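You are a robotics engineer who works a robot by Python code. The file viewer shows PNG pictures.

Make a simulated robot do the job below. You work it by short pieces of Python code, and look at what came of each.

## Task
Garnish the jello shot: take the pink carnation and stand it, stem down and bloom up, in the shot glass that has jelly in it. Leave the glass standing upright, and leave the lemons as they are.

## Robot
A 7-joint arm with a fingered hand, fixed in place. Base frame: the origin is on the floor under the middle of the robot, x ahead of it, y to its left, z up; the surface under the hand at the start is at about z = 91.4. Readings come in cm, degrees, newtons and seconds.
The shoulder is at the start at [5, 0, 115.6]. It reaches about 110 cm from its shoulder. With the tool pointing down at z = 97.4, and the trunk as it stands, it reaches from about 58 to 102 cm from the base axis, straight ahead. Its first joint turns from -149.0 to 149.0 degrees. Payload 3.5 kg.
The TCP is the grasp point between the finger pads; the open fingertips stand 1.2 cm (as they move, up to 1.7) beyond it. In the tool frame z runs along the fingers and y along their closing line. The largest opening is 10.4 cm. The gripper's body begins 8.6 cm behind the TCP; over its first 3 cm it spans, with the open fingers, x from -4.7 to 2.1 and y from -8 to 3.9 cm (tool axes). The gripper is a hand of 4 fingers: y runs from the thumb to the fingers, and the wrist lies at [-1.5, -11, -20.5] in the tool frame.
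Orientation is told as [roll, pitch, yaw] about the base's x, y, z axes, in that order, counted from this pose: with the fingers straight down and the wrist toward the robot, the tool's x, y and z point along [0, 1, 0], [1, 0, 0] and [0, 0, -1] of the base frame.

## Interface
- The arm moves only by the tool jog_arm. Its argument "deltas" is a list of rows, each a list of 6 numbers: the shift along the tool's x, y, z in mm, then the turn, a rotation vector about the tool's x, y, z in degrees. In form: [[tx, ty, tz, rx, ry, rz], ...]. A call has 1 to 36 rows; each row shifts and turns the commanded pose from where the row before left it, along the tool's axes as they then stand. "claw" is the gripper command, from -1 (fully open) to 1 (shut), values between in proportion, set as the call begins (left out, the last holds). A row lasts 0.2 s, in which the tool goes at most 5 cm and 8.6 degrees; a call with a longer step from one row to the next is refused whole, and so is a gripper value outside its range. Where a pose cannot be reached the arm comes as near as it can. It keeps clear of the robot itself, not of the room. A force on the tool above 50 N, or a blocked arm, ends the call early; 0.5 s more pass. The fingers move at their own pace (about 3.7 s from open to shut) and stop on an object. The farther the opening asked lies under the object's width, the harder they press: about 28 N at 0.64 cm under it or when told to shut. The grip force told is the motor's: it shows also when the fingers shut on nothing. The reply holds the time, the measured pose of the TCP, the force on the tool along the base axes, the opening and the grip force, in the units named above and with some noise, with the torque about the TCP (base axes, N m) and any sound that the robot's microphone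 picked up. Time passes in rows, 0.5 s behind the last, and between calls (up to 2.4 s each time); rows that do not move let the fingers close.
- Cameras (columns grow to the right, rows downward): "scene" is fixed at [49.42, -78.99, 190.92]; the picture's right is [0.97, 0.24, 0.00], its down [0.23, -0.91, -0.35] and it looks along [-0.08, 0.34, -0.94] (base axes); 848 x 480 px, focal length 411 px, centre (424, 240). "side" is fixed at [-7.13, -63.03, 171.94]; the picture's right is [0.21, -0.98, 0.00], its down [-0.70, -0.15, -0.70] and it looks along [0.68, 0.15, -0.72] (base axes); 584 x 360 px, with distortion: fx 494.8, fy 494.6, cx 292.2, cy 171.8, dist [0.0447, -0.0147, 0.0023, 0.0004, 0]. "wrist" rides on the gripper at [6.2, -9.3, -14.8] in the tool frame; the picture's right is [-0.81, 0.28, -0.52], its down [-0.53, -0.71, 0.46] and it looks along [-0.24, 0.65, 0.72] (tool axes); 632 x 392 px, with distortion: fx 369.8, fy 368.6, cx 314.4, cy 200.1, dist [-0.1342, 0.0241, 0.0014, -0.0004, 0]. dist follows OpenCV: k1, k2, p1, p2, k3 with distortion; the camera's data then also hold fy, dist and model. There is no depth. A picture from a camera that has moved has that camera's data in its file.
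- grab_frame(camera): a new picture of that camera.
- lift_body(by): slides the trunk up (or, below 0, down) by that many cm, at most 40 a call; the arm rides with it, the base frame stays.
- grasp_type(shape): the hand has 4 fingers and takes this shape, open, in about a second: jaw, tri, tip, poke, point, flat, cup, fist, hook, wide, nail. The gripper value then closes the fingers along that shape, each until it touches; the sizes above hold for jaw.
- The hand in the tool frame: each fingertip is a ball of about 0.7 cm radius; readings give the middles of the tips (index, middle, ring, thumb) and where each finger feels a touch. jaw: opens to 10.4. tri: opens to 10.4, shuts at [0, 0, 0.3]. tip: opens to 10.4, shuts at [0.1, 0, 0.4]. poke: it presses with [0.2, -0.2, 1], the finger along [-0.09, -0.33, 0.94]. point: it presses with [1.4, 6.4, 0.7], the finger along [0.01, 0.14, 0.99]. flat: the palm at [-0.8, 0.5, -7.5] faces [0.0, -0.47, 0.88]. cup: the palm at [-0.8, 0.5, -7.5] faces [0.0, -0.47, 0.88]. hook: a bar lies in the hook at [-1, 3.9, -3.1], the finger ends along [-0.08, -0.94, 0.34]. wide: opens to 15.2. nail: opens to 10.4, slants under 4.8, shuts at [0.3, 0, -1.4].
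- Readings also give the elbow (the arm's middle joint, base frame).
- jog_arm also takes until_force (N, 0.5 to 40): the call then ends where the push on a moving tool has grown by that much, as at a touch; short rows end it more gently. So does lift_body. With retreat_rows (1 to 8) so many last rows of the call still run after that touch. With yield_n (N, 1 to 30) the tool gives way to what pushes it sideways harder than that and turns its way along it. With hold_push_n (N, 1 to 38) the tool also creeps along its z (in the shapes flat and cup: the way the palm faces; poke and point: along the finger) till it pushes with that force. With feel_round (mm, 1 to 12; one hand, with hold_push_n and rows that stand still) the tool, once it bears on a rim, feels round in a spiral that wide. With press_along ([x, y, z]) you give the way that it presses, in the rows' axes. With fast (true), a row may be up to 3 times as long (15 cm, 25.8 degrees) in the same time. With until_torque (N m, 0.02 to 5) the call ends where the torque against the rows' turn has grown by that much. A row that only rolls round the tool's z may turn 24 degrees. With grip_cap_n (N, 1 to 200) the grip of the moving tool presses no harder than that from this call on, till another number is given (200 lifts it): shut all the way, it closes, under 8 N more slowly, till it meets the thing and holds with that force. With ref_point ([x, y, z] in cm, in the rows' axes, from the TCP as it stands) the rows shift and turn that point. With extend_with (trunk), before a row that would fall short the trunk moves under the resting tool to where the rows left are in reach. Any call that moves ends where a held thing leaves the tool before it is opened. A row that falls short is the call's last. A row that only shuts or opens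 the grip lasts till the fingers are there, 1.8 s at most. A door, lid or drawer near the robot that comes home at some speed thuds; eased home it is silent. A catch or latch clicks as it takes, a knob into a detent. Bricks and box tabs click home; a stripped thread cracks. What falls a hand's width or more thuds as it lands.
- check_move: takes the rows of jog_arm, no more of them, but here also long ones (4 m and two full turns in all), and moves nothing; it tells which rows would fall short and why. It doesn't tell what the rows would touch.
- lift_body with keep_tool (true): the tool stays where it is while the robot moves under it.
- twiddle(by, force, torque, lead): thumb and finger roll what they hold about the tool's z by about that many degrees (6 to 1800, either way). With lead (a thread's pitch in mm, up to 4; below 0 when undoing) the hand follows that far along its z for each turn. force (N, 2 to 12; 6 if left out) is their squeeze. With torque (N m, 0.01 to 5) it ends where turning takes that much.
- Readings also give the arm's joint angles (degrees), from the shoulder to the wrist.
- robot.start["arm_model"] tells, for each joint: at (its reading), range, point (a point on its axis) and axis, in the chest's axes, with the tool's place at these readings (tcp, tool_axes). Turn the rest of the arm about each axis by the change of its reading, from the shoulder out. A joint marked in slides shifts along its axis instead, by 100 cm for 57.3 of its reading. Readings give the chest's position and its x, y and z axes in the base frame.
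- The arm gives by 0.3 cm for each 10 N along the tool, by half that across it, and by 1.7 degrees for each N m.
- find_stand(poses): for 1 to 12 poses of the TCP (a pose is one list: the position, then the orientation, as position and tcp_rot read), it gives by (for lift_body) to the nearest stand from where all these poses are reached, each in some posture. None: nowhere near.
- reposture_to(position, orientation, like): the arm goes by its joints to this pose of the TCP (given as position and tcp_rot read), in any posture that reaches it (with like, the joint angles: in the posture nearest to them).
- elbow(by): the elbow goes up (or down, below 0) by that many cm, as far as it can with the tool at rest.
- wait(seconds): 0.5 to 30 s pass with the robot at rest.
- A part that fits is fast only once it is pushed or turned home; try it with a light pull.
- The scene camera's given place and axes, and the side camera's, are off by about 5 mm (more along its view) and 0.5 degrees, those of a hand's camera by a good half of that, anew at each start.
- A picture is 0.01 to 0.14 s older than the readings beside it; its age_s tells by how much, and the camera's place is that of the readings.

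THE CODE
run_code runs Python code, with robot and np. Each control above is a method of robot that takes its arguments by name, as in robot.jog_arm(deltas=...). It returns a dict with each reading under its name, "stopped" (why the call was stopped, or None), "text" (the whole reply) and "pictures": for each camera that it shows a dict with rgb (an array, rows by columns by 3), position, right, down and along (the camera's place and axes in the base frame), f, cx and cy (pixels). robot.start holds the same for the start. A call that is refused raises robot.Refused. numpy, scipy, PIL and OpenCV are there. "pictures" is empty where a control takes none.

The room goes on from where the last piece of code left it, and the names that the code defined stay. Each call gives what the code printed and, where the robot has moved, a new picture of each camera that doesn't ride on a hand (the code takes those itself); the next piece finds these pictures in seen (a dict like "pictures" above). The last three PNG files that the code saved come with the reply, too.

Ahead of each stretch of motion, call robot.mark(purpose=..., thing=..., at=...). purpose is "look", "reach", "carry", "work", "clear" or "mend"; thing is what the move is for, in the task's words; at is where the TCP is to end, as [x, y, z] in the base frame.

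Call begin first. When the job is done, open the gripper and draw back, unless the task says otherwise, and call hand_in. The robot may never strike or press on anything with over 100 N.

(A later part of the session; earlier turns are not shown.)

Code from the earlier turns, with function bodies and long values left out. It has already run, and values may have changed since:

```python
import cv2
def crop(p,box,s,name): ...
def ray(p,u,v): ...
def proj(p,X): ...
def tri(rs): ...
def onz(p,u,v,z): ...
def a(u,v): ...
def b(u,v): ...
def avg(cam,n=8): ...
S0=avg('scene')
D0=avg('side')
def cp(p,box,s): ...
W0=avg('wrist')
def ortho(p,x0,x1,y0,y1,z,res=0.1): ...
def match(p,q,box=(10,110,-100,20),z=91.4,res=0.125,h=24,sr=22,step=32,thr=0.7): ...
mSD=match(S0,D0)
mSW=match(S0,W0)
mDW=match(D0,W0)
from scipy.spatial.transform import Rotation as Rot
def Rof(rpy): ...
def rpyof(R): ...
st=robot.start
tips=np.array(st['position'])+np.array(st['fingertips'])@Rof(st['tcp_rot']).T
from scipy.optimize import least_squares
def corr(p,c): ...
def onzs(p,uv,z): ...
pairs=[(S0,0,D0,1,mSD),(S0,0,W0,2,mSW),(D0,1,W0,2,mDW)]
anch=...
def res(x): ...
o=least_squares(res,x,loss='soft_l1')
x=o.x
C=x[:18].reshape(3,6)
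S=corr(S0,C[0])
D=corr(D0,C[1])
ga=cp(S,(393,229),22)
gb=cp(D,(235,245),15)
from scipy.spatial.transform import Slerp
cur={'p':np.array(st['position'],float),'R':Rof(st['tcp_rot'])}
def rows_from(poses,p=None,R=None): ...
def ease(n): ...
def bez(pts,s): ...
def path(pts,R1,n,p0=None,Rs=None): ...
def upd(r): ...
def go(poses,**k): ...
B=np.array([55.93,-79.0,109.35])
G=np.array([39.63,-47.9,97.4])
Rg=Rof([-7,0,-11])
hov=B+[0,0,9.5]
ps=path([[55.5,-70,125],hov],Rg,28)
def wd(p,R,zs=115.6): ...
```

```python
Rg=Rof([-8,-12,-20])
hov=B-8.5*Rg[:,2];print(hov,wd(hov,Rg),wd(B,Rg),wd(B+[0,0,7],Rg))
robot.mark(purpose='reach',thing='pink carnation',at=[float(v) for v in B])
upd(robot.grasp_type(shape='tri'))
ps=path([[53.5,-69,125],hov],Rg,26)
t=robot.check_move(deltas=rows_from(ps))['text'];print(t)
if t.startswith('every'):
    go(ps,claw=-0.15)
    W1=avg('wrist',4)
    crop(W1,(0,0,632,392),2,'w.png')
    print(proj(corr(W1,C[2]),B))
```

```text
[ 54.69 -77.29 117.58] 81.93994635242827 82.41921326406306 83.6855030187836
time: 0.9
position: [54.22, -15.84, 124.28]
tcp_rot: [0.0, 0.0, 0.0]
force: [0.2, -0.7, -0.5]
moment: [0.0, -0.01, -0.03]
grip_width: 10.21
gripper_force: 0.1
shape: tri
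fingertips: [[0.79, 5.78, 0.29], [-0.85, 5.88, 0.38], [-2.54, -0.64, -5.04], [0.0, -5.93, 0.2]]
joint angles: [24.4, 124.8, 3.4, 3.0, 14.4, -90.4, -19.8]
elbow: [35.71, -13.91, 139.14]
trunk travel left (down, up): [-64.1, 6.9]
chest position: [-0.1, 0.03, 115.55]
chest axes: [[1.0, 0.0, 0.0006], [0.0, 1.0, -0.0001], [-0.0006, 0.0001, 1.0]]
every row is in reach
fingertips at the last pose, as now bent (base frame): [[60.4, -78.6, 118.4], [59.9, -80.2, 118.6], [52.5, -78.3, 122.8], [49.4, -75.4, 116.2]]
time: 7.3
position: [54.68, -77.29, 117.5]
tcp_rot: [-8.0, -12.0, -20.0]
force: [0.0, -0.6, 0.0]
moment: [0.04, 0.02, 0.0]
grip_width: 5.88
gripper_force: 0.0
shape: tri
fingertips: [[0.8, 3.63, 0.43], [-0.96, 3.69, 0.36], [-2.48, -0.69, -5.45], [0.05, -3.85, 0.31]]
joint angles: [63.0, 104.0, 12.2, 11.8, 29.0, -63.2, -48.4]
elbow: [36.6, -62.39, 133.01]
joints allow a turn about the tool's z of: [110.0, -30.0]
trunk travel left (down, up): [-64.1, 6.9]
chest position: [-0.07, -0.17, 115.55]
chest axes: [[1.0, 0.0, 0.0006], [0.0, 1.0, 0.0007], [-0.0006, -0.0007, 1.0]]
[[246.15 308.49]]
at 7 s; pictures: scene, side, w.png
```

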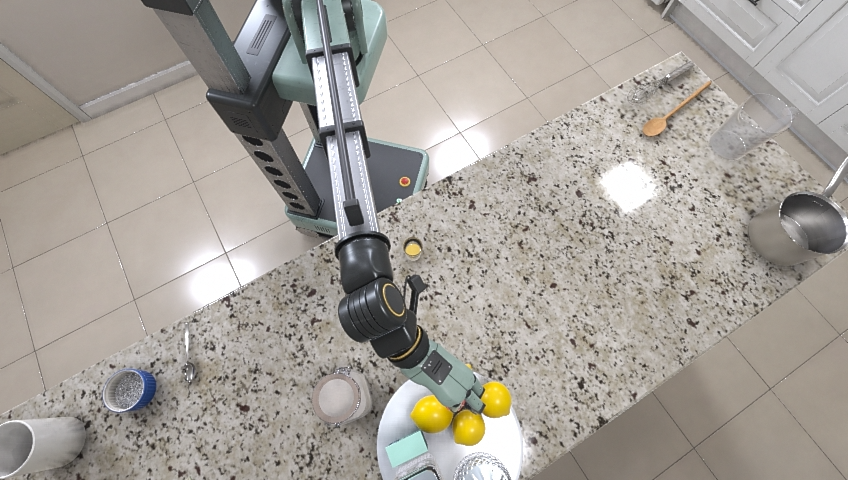

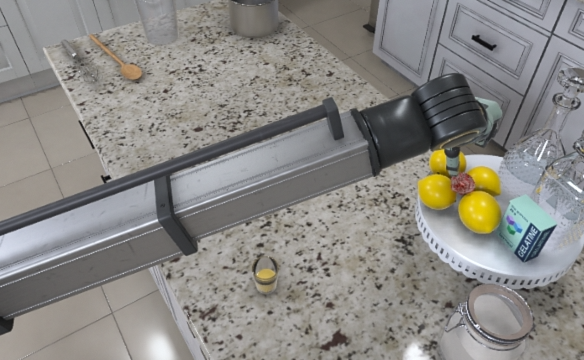

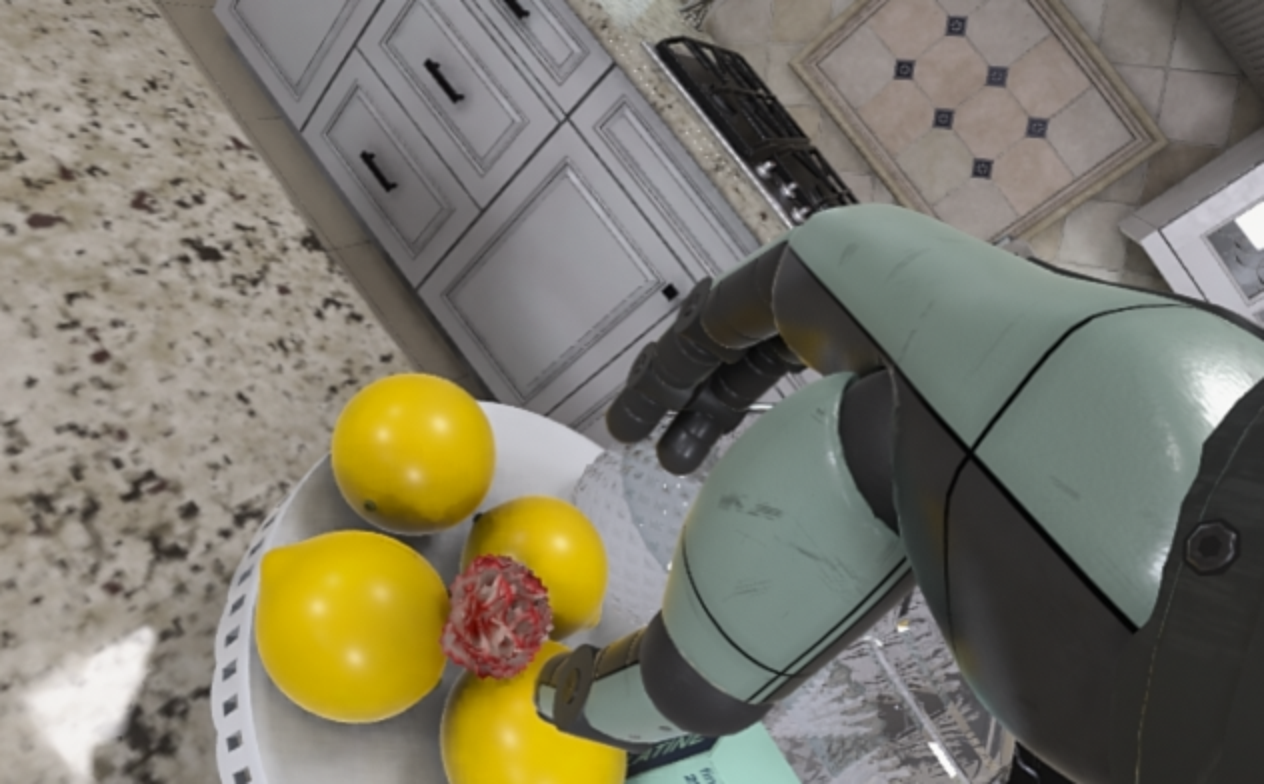

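```python
W1=avg('wrist',8);D1=avg('side',6)
crop(W1,(195,255,305,365),9,'a.png')
crop(D1,(425,135,495,205),14,'b.png')
Wc=corr(W1,C[2])
print(tri([a(452,383),b(378,381),ray(Wc,497/2-.5,616/2-.5)]))
print(tri([a(476,245),b(225,430),ray(Wc,353/2-.5,626/2-.5)]))
print(tri([a(730,383),b(287,250),ray(Wc,413/2-.5,453/2-.5)]))
print(tri([a(552,580),b(500,370),ray(Wc,535/2-.5,570/2-.5)]))
tp=cur['p']+np.array(cur['r']['fingertips'])@cur['R'].T
print((proj(Wc,tp)+.5)*2,(proj(D,tp)+.5-[425,135])*14)
print(Wc['position'])
```

```text
(array([ 55.92, -79.01, 109.45]), [0.06, 0.07, 0.07])
(array([ 56.01, -75.39, 106.36]), [0.08, 0.06, 0.06])
(array([ 63.44, -77.09, 106.8 ]), [0.04, 0.1, 0.12])
(array([ 59.82, -83.13, 106.58]), [0.04, 0.17, 0.13])
[[628.34 421.34]
 [680.88 451.37]
 [859.67 541.03]
 [564.15 689.44]] [[602.31  21.25]
 [758.1   54.68]
 [785.61  26.21]
 [416.77 507.37]]
[ 46.45 -65.71 128.97]
at 7 s; pictures: a.png, b.png
```

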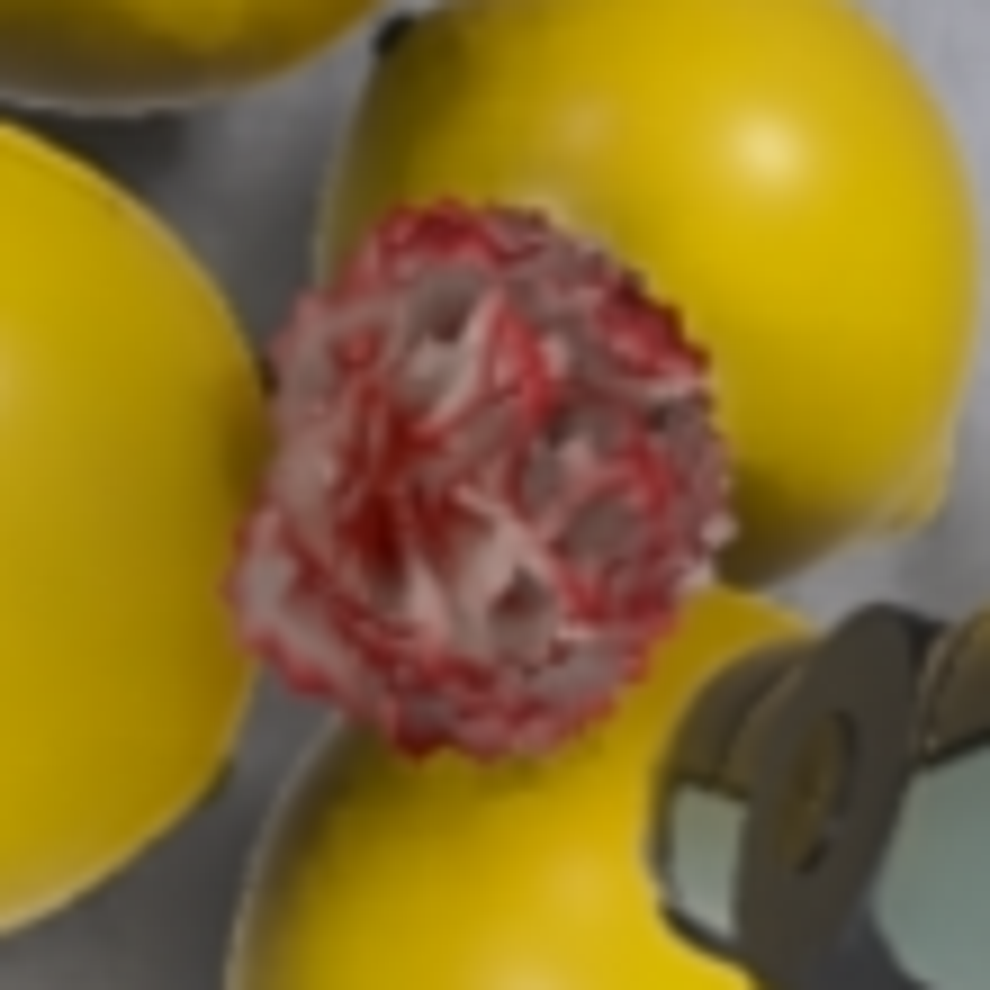

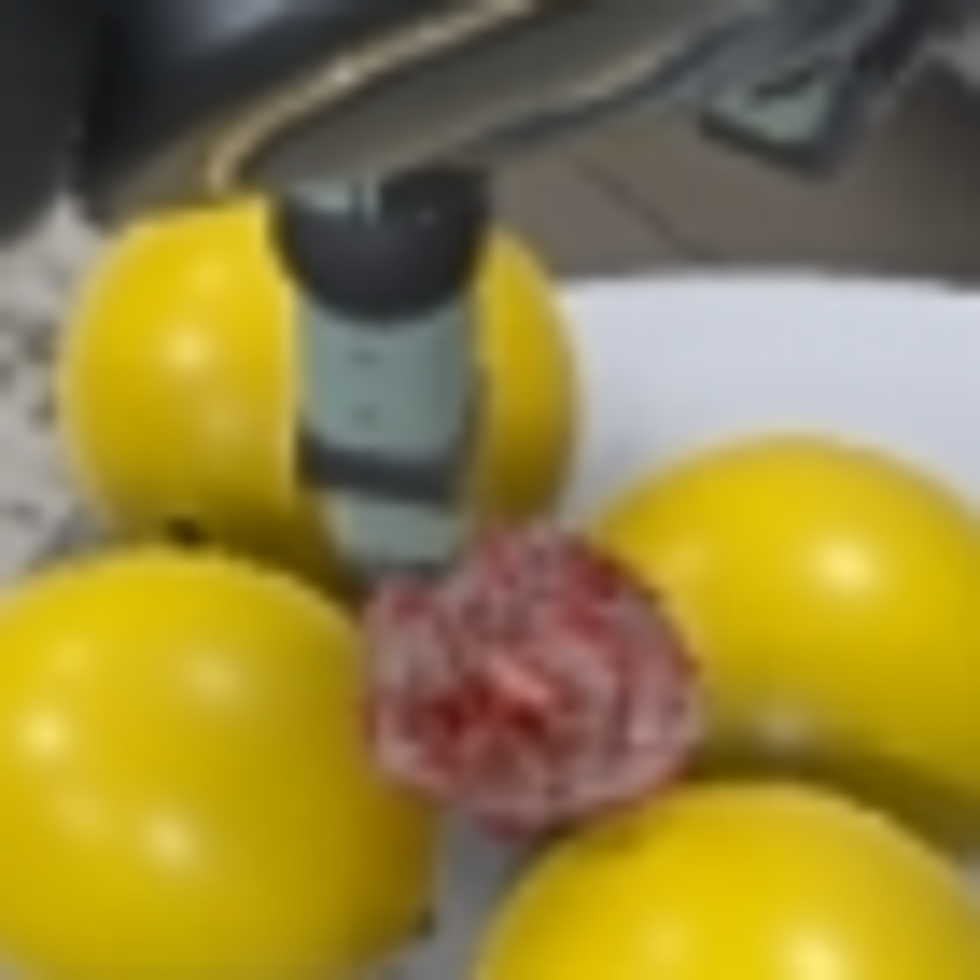

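```python
B=np.array([55.92,-79.01,109.45])
Ls=[([56.01,-75.39,106.36],3.1),([63.44,-77.09,106.8],3.25),([59.8,-83.13,106.6],3.05),([52.8,-82.44,106.5],3.55)]
Rg=Rof([-8,-13,-14]);Pg=B-0.12*Rg[:,2]
T=np.array([[0.8,3.35,.43],[-.96,3.4,.36],[.05,-3.55,.31]])
print([[round(float(np.linalg.norm(Pg+Rg@t-c)-r-.7),2) for c,r in Ls] for t in T])
robot.mark(purpose='reach',thing='pink carnation',at=[float(v) for v in Pg])
go(path([Pg-3*Rg[:,2],Pg],Rg,10),claw=-0.04)
W2=avg('wrist',4);D2=avg('side',4)
crop(W2,(200,160,432,392),4,'a.png')
crop(D2,(415,140,515,240),10,'b.png')
print((proj(corr(W2,C[2]),B)+.5-[200,160])*4)
```

```text
[[2.26, 1.49, 1.42, 3.82], [3.38, 2.76, 0.57, 3.05], [1.06, 7.06, 5.18, 0.46]]
time: 9.7
position: [56.04, -79.07, 109.64]
tcp_rot: [-7.7, -12.9, -14.2]
force: [-0.9, -0.4, -1.5]
moment: [-0.01, 0.0, -0.03]
grip_width: 5.33
gripper_force: 0.1
shape: tri
fingertips: [[0.83, 3.46, 0.45], [-0.91, 3.43, 0.36], [-2.48, -0.69, -5.45], [0.02, -3.44, 0.21]]
joint angles: [63.7, 98.1, 12.5, 12.2, 35.7, -61.2, -58.4]
elbow: [36.84, -64.99, 126.08]
joints allow a turn about the tool's z of: [120.0, -20.0]
trunk travel left (down, up): [-64.1, 6.9]
chest position: [-0.06, -0.18, 115.55]
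chest axes: [[1.0, 0.0, 0.0005], [0.0, 1.0, 0.0008], [-0.0005, -0.0008, 1.0]]
[[427.09 446.45]]
at 10 s; pictures: scene, side, a.png, b.png
```

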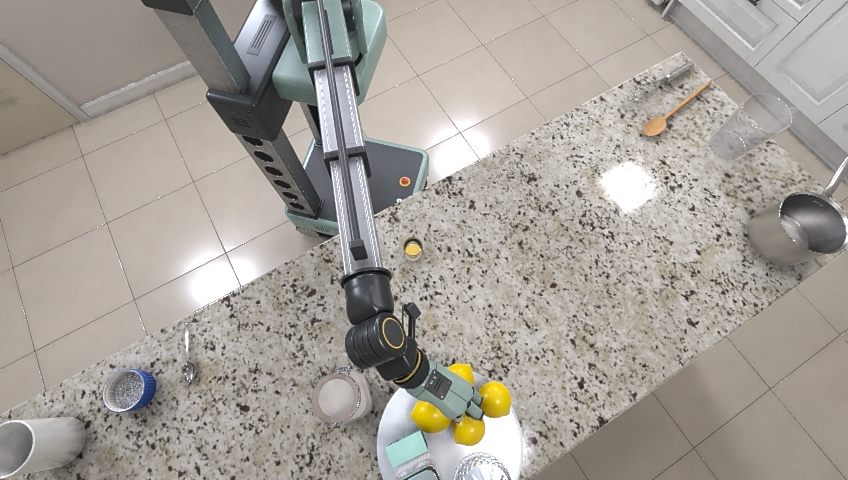

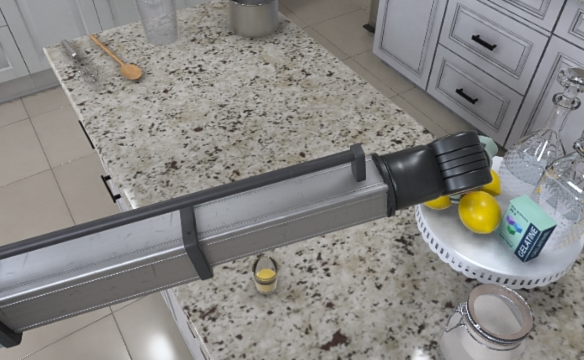

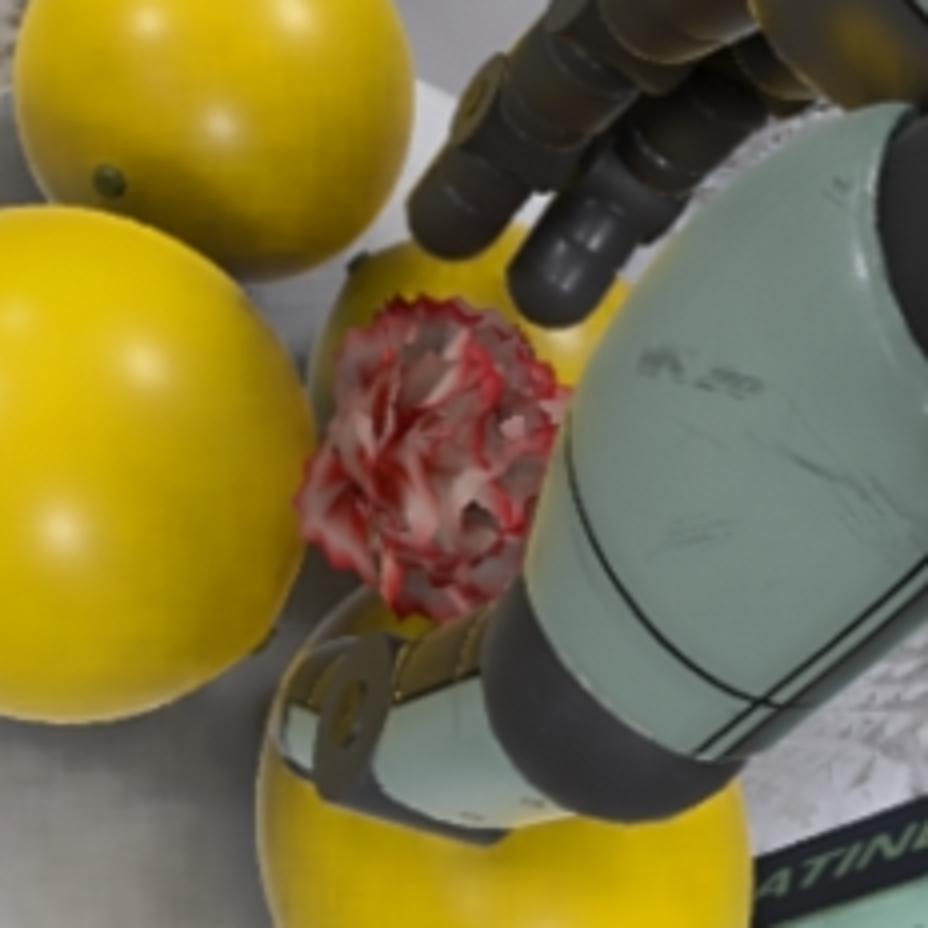

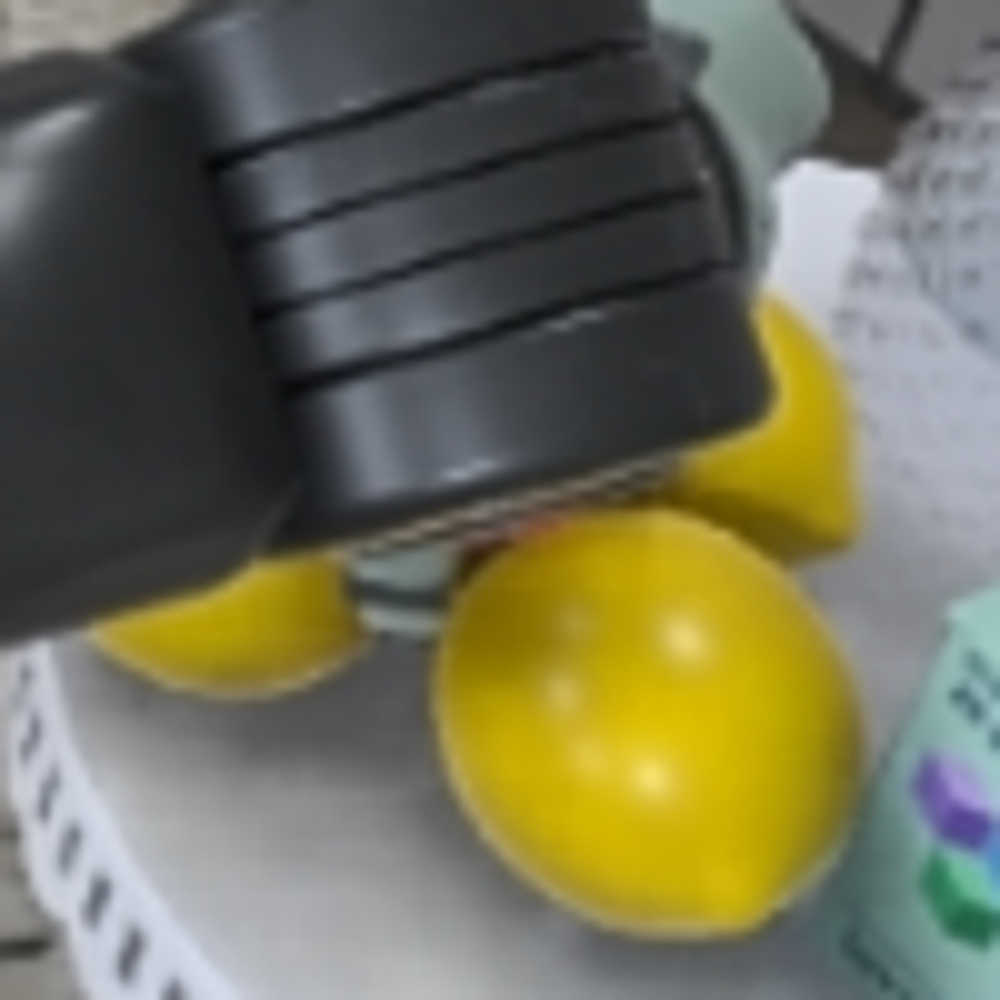

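```python
robot.mark(purpose='reach',thing='pink carnation',at=[float(v) for v in cur['p']])
upd(robot.jog_arm(deltas=[[0]*6],claw=1,grip_cap_n=4))
W3=avg('wrist',4)
crop(W3,(200,160,432,392),4,'a.png')
```

```text
time: 11.5
position: [56.03, -79.07, 109.65]
tcp_rot: [-7.7, -12.9, -14.2]
force: [-0.4, -0.2, 0.3]
mean force: [0.18, -0.06, 0.41]
moment: [-0.01, 0.02, -0.03]
grip_width: 3.11
gripper_force: 4.5
shape: tri
fingertips: [[1.0, 2.05, 0.44], [-0.91, 2.05, 0.4], [-2.54, -0.7, -6.08], [-0.06, -2.51, 0.29]]
touch: [[0.7, 1.64, 0.52], [-0.78, 1.62, 0.5], -, [0.03, -2.02, 0.39]]
joint angles: [63.7, 98.1, 12.5, 12.2, 35.8, -61.2, -58.4]
elbow: [36.84, -64.99, 126.08]
joints allow a turn about the tool's z of: [120.0, -20.0]
trunk travel left (down, up): [-64.1, 6.9]
chest position: [-0.07, -0.18, 115.55]
chest axes: [[1.0, 0.0, 0.0006], [0.0, 1.0, 0.0008], [-0.0006, -0.0008, 1.0]]
at 12 s; pictures: scene, side, a.png
```

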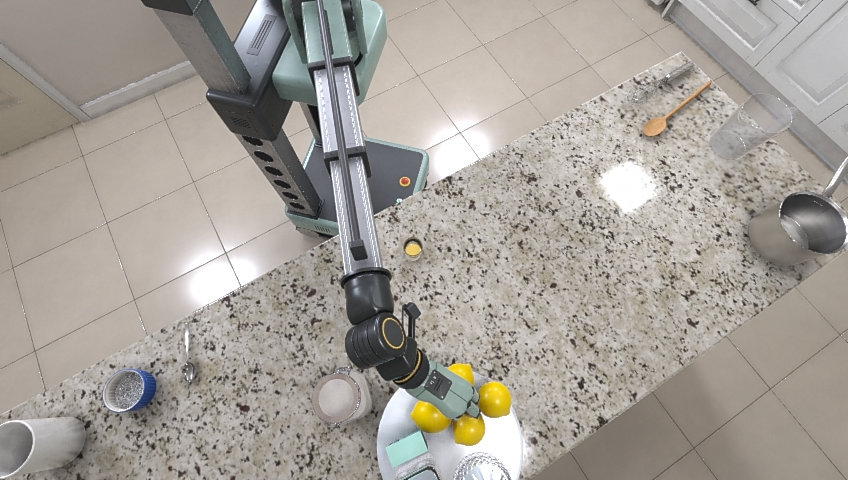

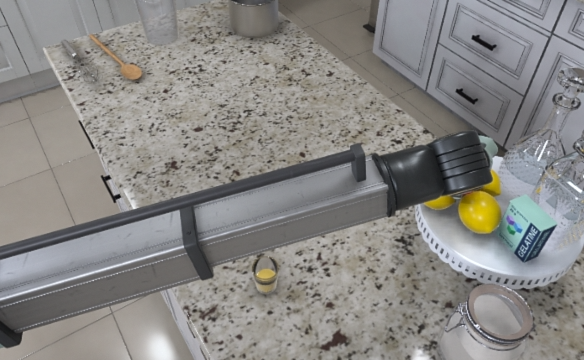

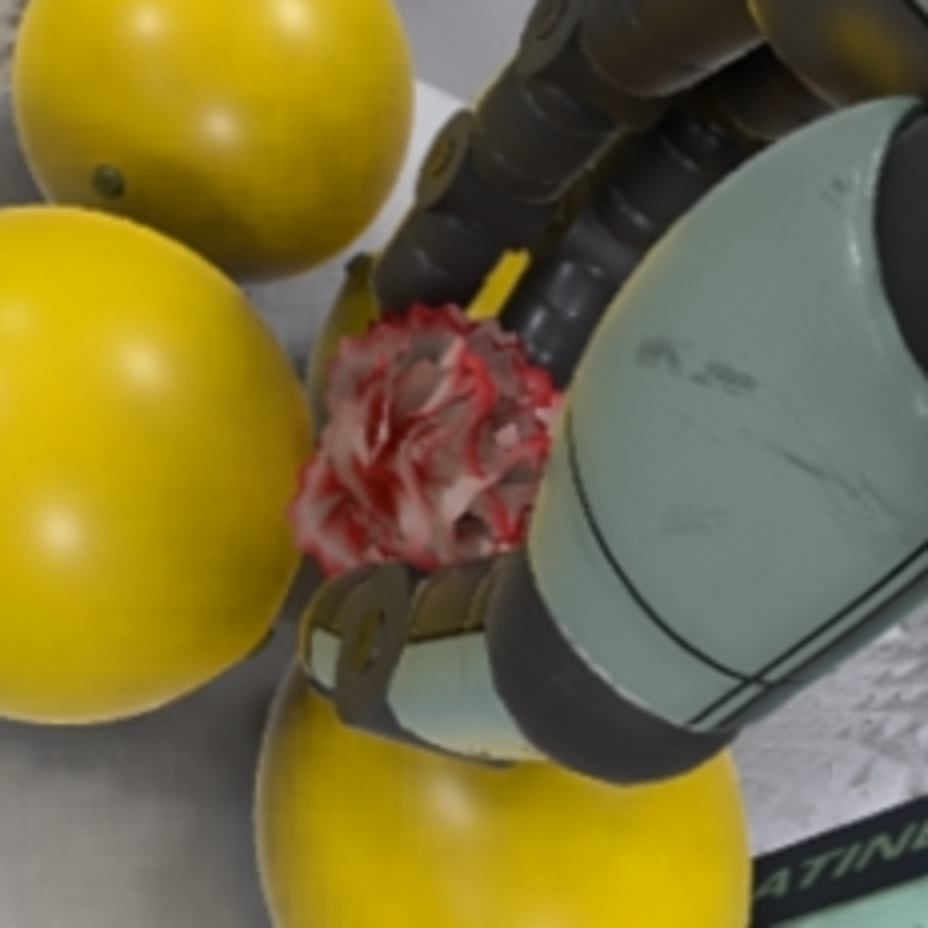

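```python
p0=cur['p'].copy();Pl=p0+[-2.2,1.2,10.5]
print(wd(Pl,cur['R']))
robot.mark(purpose='carry',thing='pink carnation',at=[39.6,-47.9,100.0])
go(path([p0+[-1.0,0.2,5.5],Pl],cur['R'],11))
W4=avg('wrist',6);D4=avg('side',8);S4=avg('scene',4)
crop(W4,(180,160,412,392),4,'a.png')
crop(D4,(415,115,515,215),10,'b.png')
```

```text
83.55355693635785
time: 14.2
position: [53.78, -77.81, 120.16]
tcp_rot: [-7.7, -12.9, -14.2]
force: [0.1, 0.8, -0.4]
moment: [0.0, 0.0, 0.0]
grip_width: 3.08
gripper_force: 4.5
shape: tri
fingertips: [[1.0, 2.05, 0.44], [-0.91, 2.05, 0.4], [-2.5, -0.58, -6.24], [-0.06, -2.51, 0.29]]
touch: [[0.71, 1.63, 0.52], [-0.75, 1.61, 0.47], -, [-0.03, -1.98, 0.37]]
joint angles: [64.8, 105.5, 12.6, 12.3, 34.3, -67.8, -54.6]
elbow: [35.16, -63.92, 135.16]
joints allow a turn about the tool's z of: [120.0, -20.0]
trunk travel left (down, up): [-64.1, 6.9]
chest position: [-0.07, -0.17, 115.55]
chest axes: [[1.0, 0.0, 0.0006], [0.0, 1.0, 0.0007], [-0.0006, -0.0007, 1.0]]
at 14 s; pictures: scene, side, a.png, b.png
```

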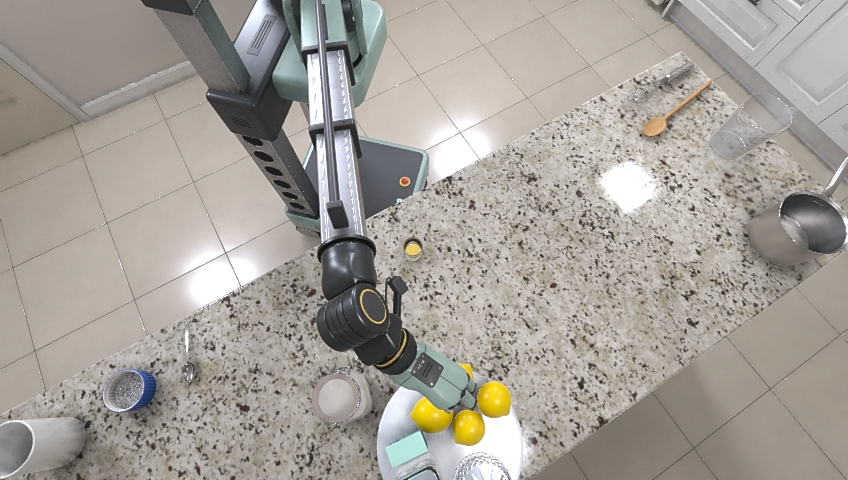

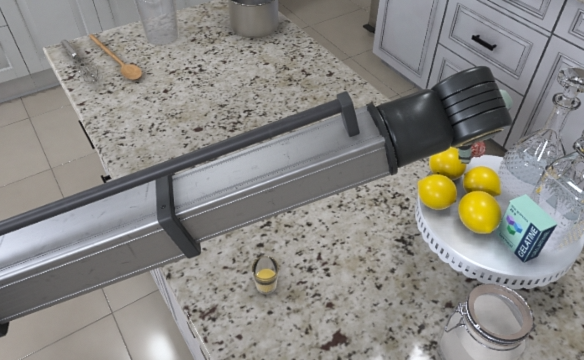

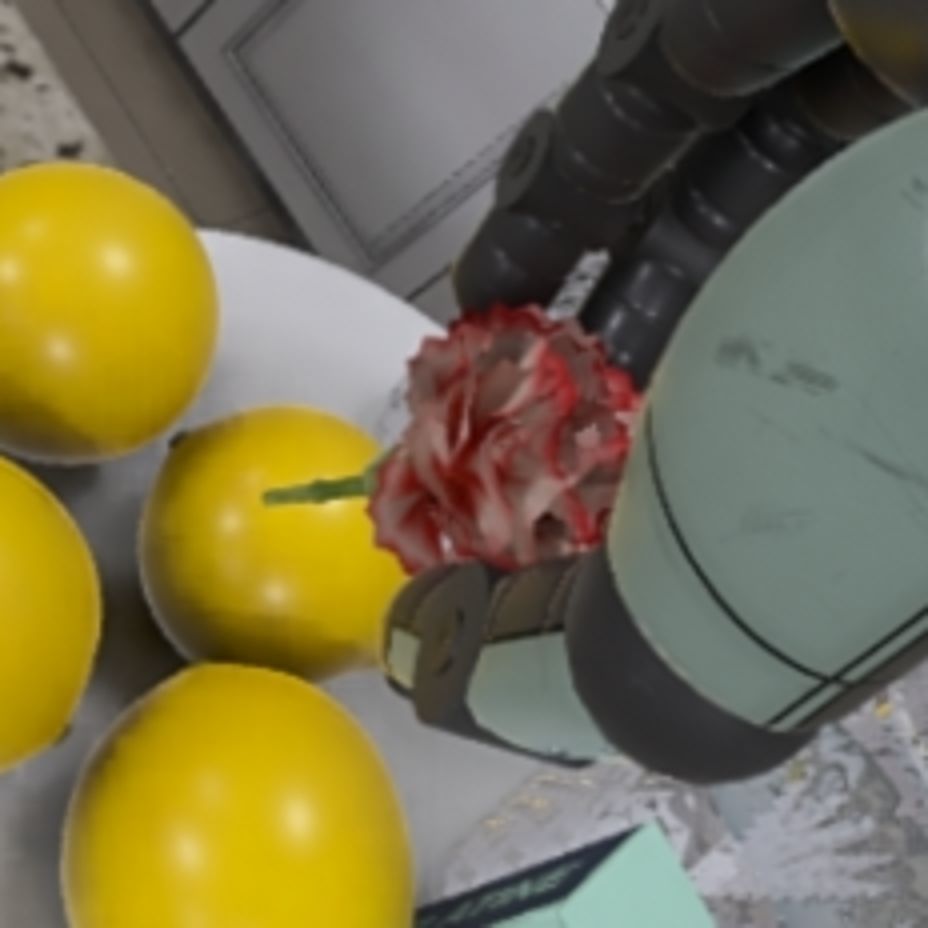

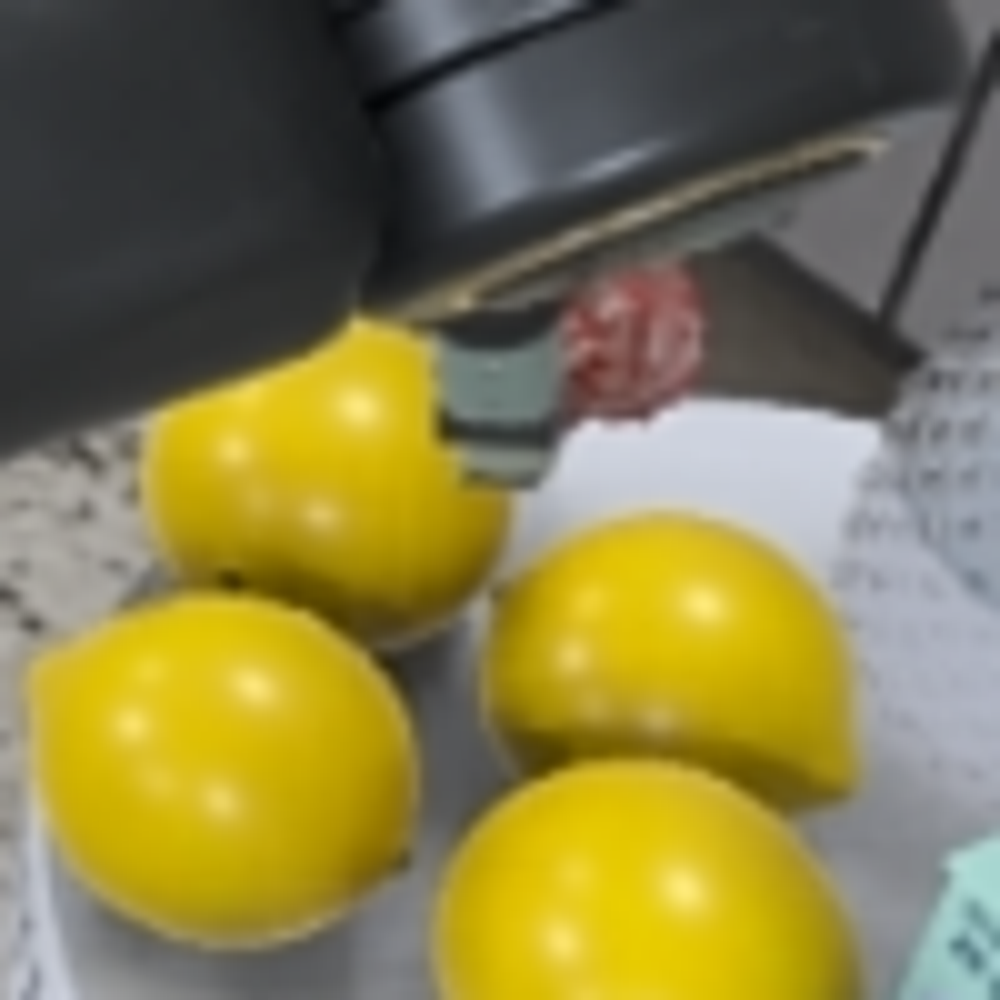

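```python
Wc=corr(W4,C[2]);R=cur['R'];p=cur['p']
o,d=ray(Wc,180+265/4-.5,160+498/4-.5)
ot=R.T@(o-p);dt=R.T@d
Bt=np.array([0.0,-0.2,0.2])
for s in np.arange(21,26.1,.5):
    t=ot+s*dt;ax=R@(t-Bt)
    print(s,t,'at grasp',p0+R@t,'len',round(np.linalg.norm(ax),2),ax/np.linalg.norm(ax),(proj(D,p+R@t)[0]+.5-[415,115])*10,(proj(S,p0+R@t)[0]+.5-[425,370])*16,(proj(D,p0+R@t)[0]+.5-[435,158])*16)
print(R.T@(B-p0))
crop(W4,(235,245,305,315),14,'a.png')
```

```text
21.0 [ 1.69 -0.55  4.06] at grasp [ 56.71 -78.08 105.38] len 4.23 [ 0.2   0.23 -0.95] [440.2  450.21] [527.34 410.43] [268.8  585.66]
21.5 [ 1.58 -0.34  4.51] at grasp [ 56.96 -78.31 105.01] len 4.59 [ 0.23  0.16 -0.96] [449.24 458.42] [540.44 435.03] [282.34 595.04]
22.0 [ 1.47 -0.14  4.95] at grasp [ 57.2  -78.54 104.64] len 4.98 [ 0.27  0.1  -0.96] [458.18 466.55] [553.46 459.47] [295.76 604.34]
22.5 [1.37 0.07 5.4 ] at grasp [ 57.45 -78.77 104.27] len 5.38 [ 0.29  0.05 -0.96] [467.04 474.6 ] [566.4  483.76] [309.06 613.57]
23.0 [1.26 0.27 5.84] at grasp [ 57.69 -79.01 103.9 ] len 5.8 [ 0.31  0.01 -0.95] [475.82 482.57] [579.26 507.9 ] [322.25 622.71]
23.5 [1.16 0.47 6.28] at grasp [ 57.93 -79.24 103.53] len 6.23 [ 0.33 -0.03 -0.94] [484.51 490.47] [592.04 531.88] [335.33 631.77]
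24.0 [1.05 0.68 6.73] at grasp [ 58.18 -79.47 103.16] len 6.67 [ 0.35 -0.06 -0.94] [493.12 498.29] [604.74 555.72] [348.29 640.75]
24.5 [0.95 0.88 7.17] at grasp [ 58.42 -79.7  102.79] len 7.12 [ 0.36 -0.09 -0.93] [501.65 506.04] [617.36 579.42] [361.14 649.66]
25.0 [0.84 1.09 7.62] at grasp [ 58.67 -79.93 102.42] len 7.57 [ 0.37 -0.11 -0.92] [510.1  513.71] [629.91 602.97] [373.88 658.49]
25.5 [0.74 1.29 8.06] at grasp [ 58.91 -80.16 102.05] len 8.03 [ 0.38 -0.14 -0.92] [518.46 521.31] [642.37 626.37] [386.52 667.25]
26.0 [0.63 1.49 8.51] at grasp [ 59.16 -80.39 101.68] len 8.5 [ 0.39 -0.16 -0.91] [526.75 528.84] [654.77 649.64] [399.04 675.93]
[ 0.05 -0.16  0.16]
at 14 s; pictures: a.png
```

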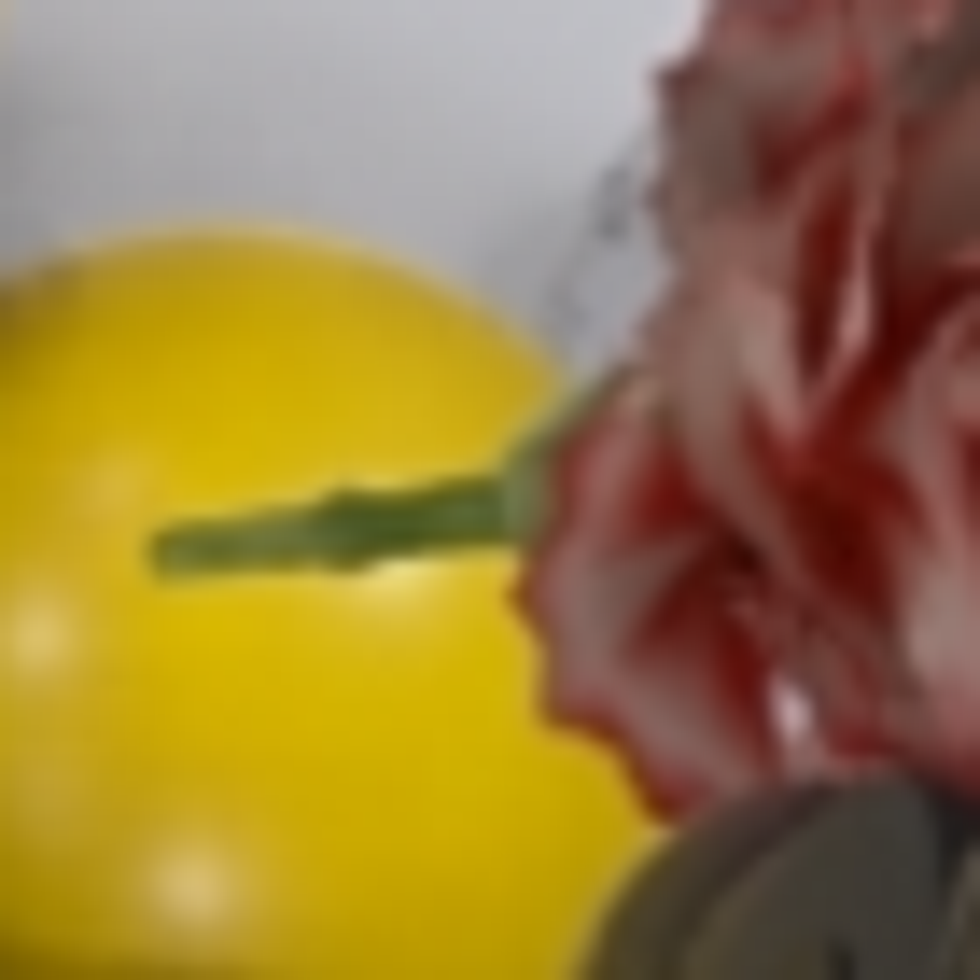

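```python
Tt=ot+23.5*dt;At=(Tt-Bt)/np.linalg.norm(Tt-Bt)
def upright(yaw,At):
    Rb=Rof([0,0,yaw]);v=Rb@At;w=np.array([0,0,-1.]);k=np.cross(v,w)
    return Rot.from_rotvec(k/np.linalg.norm(k)*np.arccos(v@w)).as_matrix()@Rb
Rp=upright(-33,At);Ph=np.array([G[0],G[1],99.3])-Rp@Tt
print(rpyof(Rp),Ph)
ps=path([[40.5,-49.5,121],Ph],Rp,20)
t=robot.check_move(deltas=rows_from(ps+[(Ph-[0,0,4],Rp),(Ph-[0,0,7.5],Rp)]))['text'];print(t)
if t.startswith('every'):
    robot.mark(purpose='carry',thing='pink carnation',at=[float(Ph[0]),float(Ph[1]),100.0])
    go(ps)
    W5=avg('wrist',6);D5=avg('side',8);S5=avg('scene',8)
    crop(W5,(180,212,360,392),5,'a.png')
    crop(D5,(215,200,315,300),10,'b.png')
    crop(S5,(378,205,448,275),13,'c.png')
    tp=cur['p']+cur['R']@Tt
    print((proj(D,tp)+.5-[215,200])*10,(proj(S,tp)+.5-[378,205])*13,(proj(corr(W5,C[2]),[tp,G])+.5-[180,212])*5)
```

```text
[-10.78   6.21 -33.59] [ 39.83 -47.99 105.7 ]
every row is in reach
fingertips at the last pose, as now bent (base frame): [[41.9, -48.5, 97.3], [41.0, -50.0, 97.6], [39.2, -49.2, 104.7], [37.7, -46.7, 98.0]]
time: 18.9
position: [39.81, -48.14, 105.62]
tcp_rot: [-10.8, 6.0, -33.5]
force: [-0.9, 0.0, 0.1]
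moment: [0.0, 0.03, 0.02]
grip_width: 3.08
gripper_force: 3.8
shape: tri
fingertips: [[1.0, 2.05, 0.44], [-0.91, 2.05, 0.4], [-2.5, -0.58, -6.24], [-0.06, -2.51, 0.29]]
touch: [[0.67, 1.58, 0.5], [-0.81, 1.59, 0.53], -, [0.01, -1.98, 0.36]]
joint angles: [55.0, 103.0, 3.4, 3.2, 3.0, -70.6, -25.8]
elbow: [28.09, -33.01, 125.0]
joints allow a turn about the tool's z of: [120.0, -40.0]
trunk travel left (down, up): [-64.1, 6.9]
chest position: [-0.08, -0.12, 115.55]
chest axes: [[1.0, 0.0, 0.0007], [0.0, 1.0, 0.0002], [-0.0007, -0.0002, 1.0]]
[[509.12 622.37]] [[448.18 515.34]] [[335.02 363.23]
 [256.25 376.14]]
at 19 s; pictures: scene, side, a.png, b.png, c.png
```

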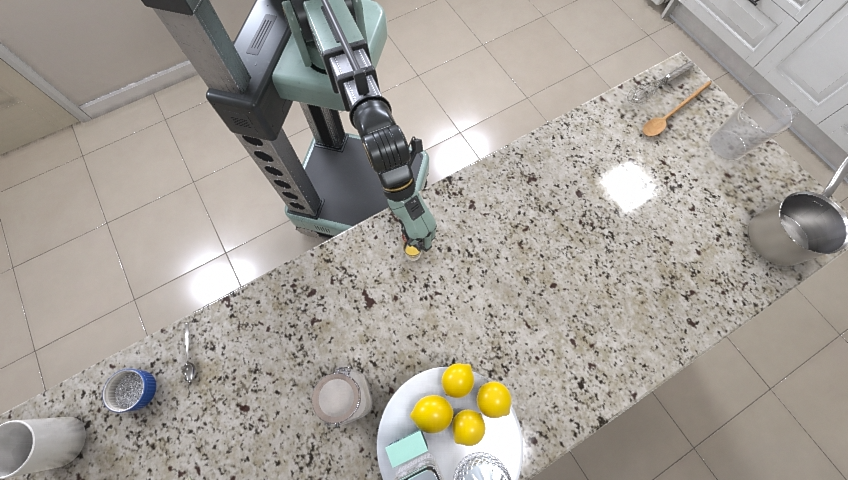

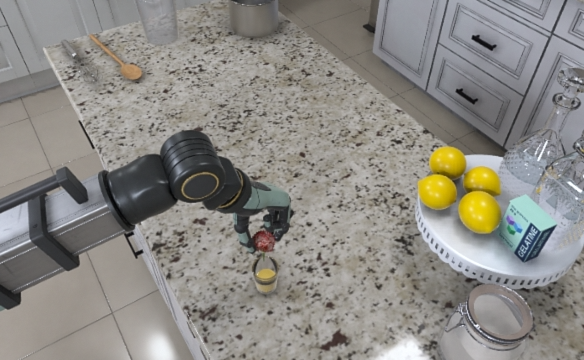

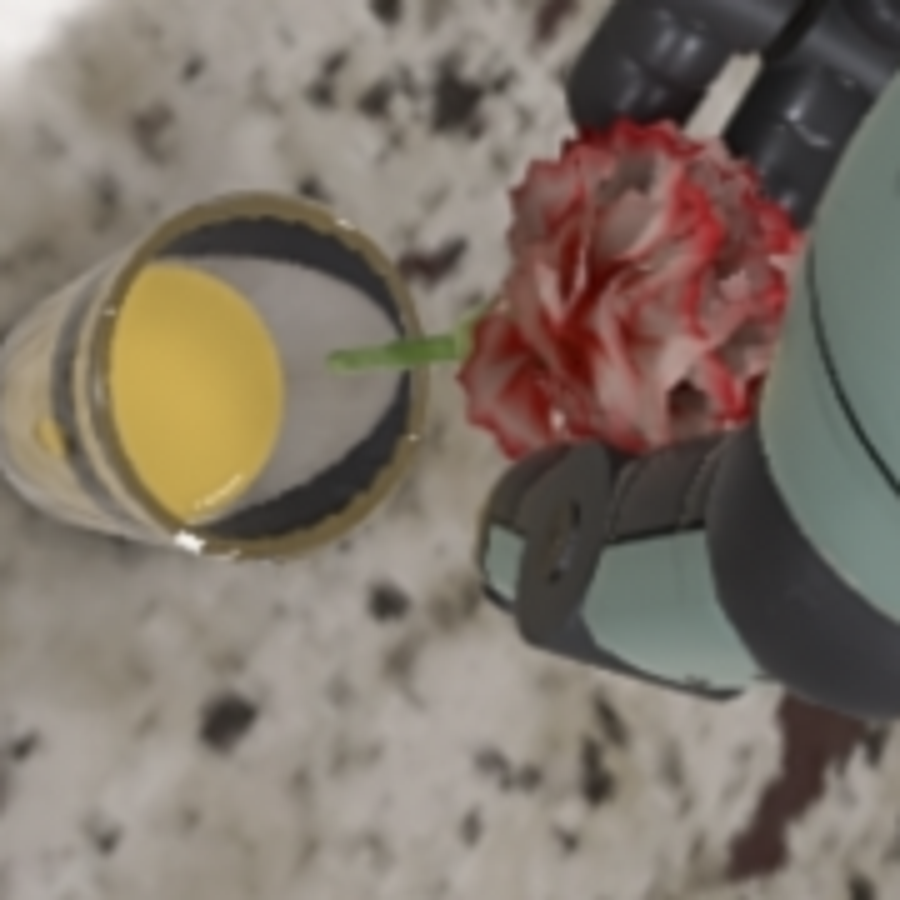

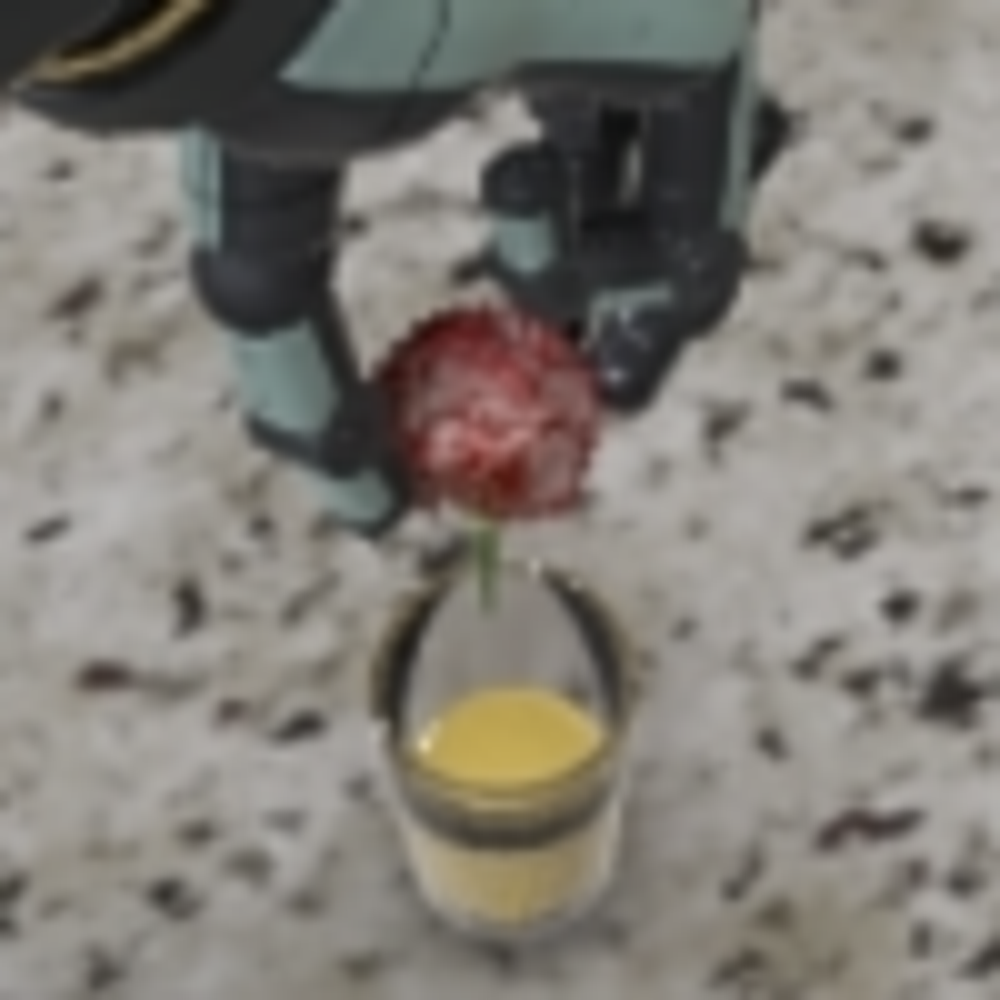

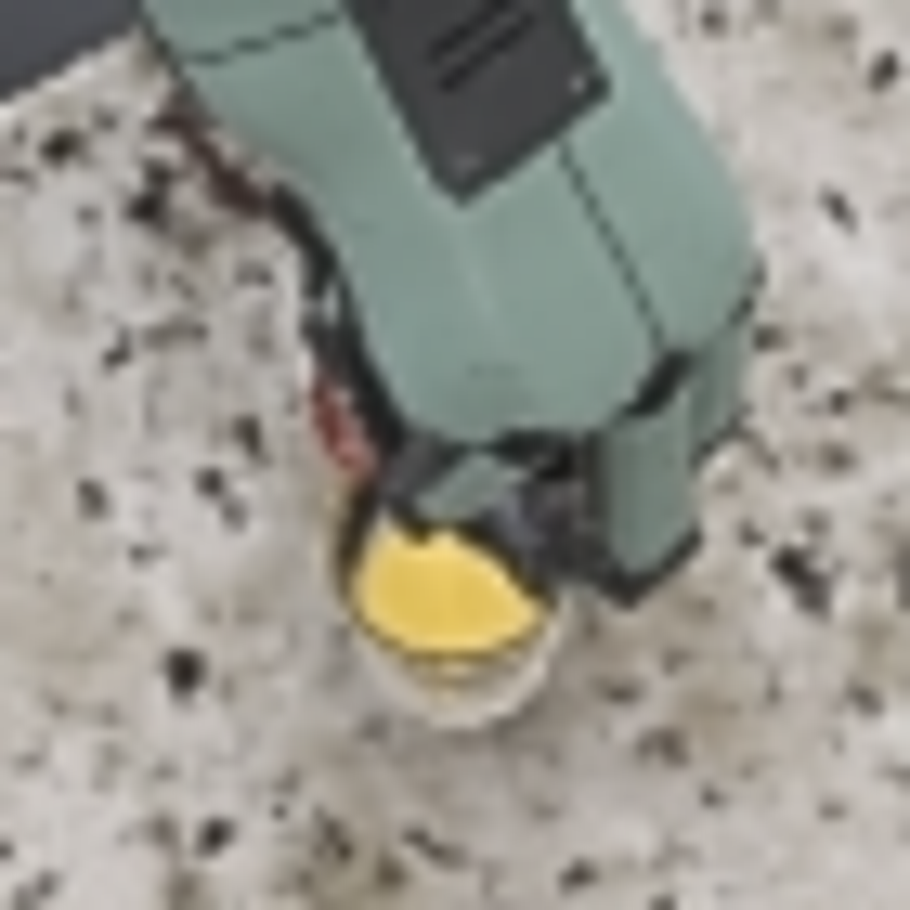

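```python
Wc=corr(W5,C[2]);wa=cp(Wc,(180,212),5);db=cp(D,(215,200),10)
tip,e=tri([wa(331,363),db(489,610)]);print('tip',tip,e)
bl,e=tri([wa(640,295),db(490,412)]);print('bloom',bl,e,cur['p']+cur['R']@Bt)
rim,e=tri([wa(258,376),gb(458,345),ga(436,385)]);print('rim',rim,e)
print('rim WD',tri([wa(258,376),gb(458,345)]))
# jelly top circle from its far edge
pts=[wa(160,264),wa(215,278),wa(262,322),wa(283,385),wa(275,450),wa(240,500),gb(470,355),gb(380,388),gb(560,385),ga(445,322)]
def f(x):
    return [np.linalg.norm((o+d*(x[0]-o[2])/d[2])[:2]-rim[:2])-x[1] for o,d in pts]
o_=least_squares(f,[94.5,1.8]);print(o_.x,o_.fun)
tp=cur['p']+np.array(cur['r']['fingertips'])@cur['R'].T
print((proj(D,tp)+.5-[215,200])*10,tp)
```

```text
tip [ 39.58 -47.76  99.61] [0.04, 0.04]
bloom [ 39.65 -48.01 105.35] [0.08, 0.08] [ 39.61 -48.05 105.45]
rim [ 39.62 -47.91  97.41] [0.01, 0.02, 0.02]
rim WD (array([ 39.63, -47.93,  97.39]), [0.0, 0.0])
[94.21  1.95] [-0.04  0.01  0.07  0.09  0.1   0.05 -0.01 -0.11 -0.09 -0.06]
[[555.96 323.92]
 [633.08 372.99]
 [548.18 177.08]
 [390.74 484.77]] [[ 41.95 -48.48 104.79]
 [ 40.96 -50.06 105.18]
 [ 39.19 -49.28 112.24]
 [ 37.64 -46.84 105.61]]
at 19 s; pictures: none, as the robot has not moved
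```

```python
Tt=cur['R'].T@(tip-cur['p']);At=(Tt-Bt)/np.linalg.norm(Tt-Bt)
Rp2=upright(-33,At);print(rpyof(Rp2))
Rp2=cur['R'].copy()
p1=cur['p'].copy();dxy=rim[:2]-(tip[:2]+bl[:2])/2
steps=[.3,.45,.5,.5,.5,.5,.5,.45,.4,.3,.25,.2]+[.12]*12
zs=p1[2]-np.cumsum(steps);print(zs[-1])
ps=[(np.r_[p1[:2]+dxy*min(1,(i+1)/5),z],Rp2) for i,z in enumerate(zs)]
robot.mark(purpose='carry',thing='pink carnation',at=[float(v) for v in ps[-1][0]])
go(ps,until_force=2.0)
def look():
    global W6,D6,S6
    W6=avg('wrist',6);D6=avg('side',8);S6=avg('scene',8)
    crop(W6,(190,192,390,392),5,'a.png')
    crop(D6,(215,210,315,310),10,'b.png')
look();print('tip',cur['p']+cur['R']@Tt)
```

```text
[-13.01   4.17 -33.48]
99.33
time: 24.3
position: [39.75, -48.15, 99.16]
tcp_rot: [-10.8, 6.0, -33.5]
force: [0.7, -1.3, -1.3]
moment: [0.03, -0.01, 0.03]
grip_width: 3.08
gripper_force: 3.8
shape: tri
fingertips: [[1.0, 2.05, 0.44], [-0.91, 2.05, 0.4], [-2.5, -0.58, -6.24], [-0.06, -2.51, 0.29]]
touch: [[0.71, 1.62, 0.46], [-0.8, 1.59, 0.49], -, [0.04, -1.99, 0.39]]
joint angles: [55.1, 95.9, 3.1, 2.9, 3.2, -63.5, -26.3]
elbow: [27.84, -33.22, 119.48]
joints allow a turn about the tool's z of: [130.0, -100.0]
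trunk travel left (down, up): [-64.1, 6.9]
chest position: [-0.08, -0.12, 115.55]
chest axes: [[1.0, 0.0, 0.0007], [0.0, 1.0, 0.0002], [-0.0007, -0.0002, 1.0]]
tip [ 39.52 -47.77  93.15]
at 24 s; pictures: scene, side, a.png, b.png
```

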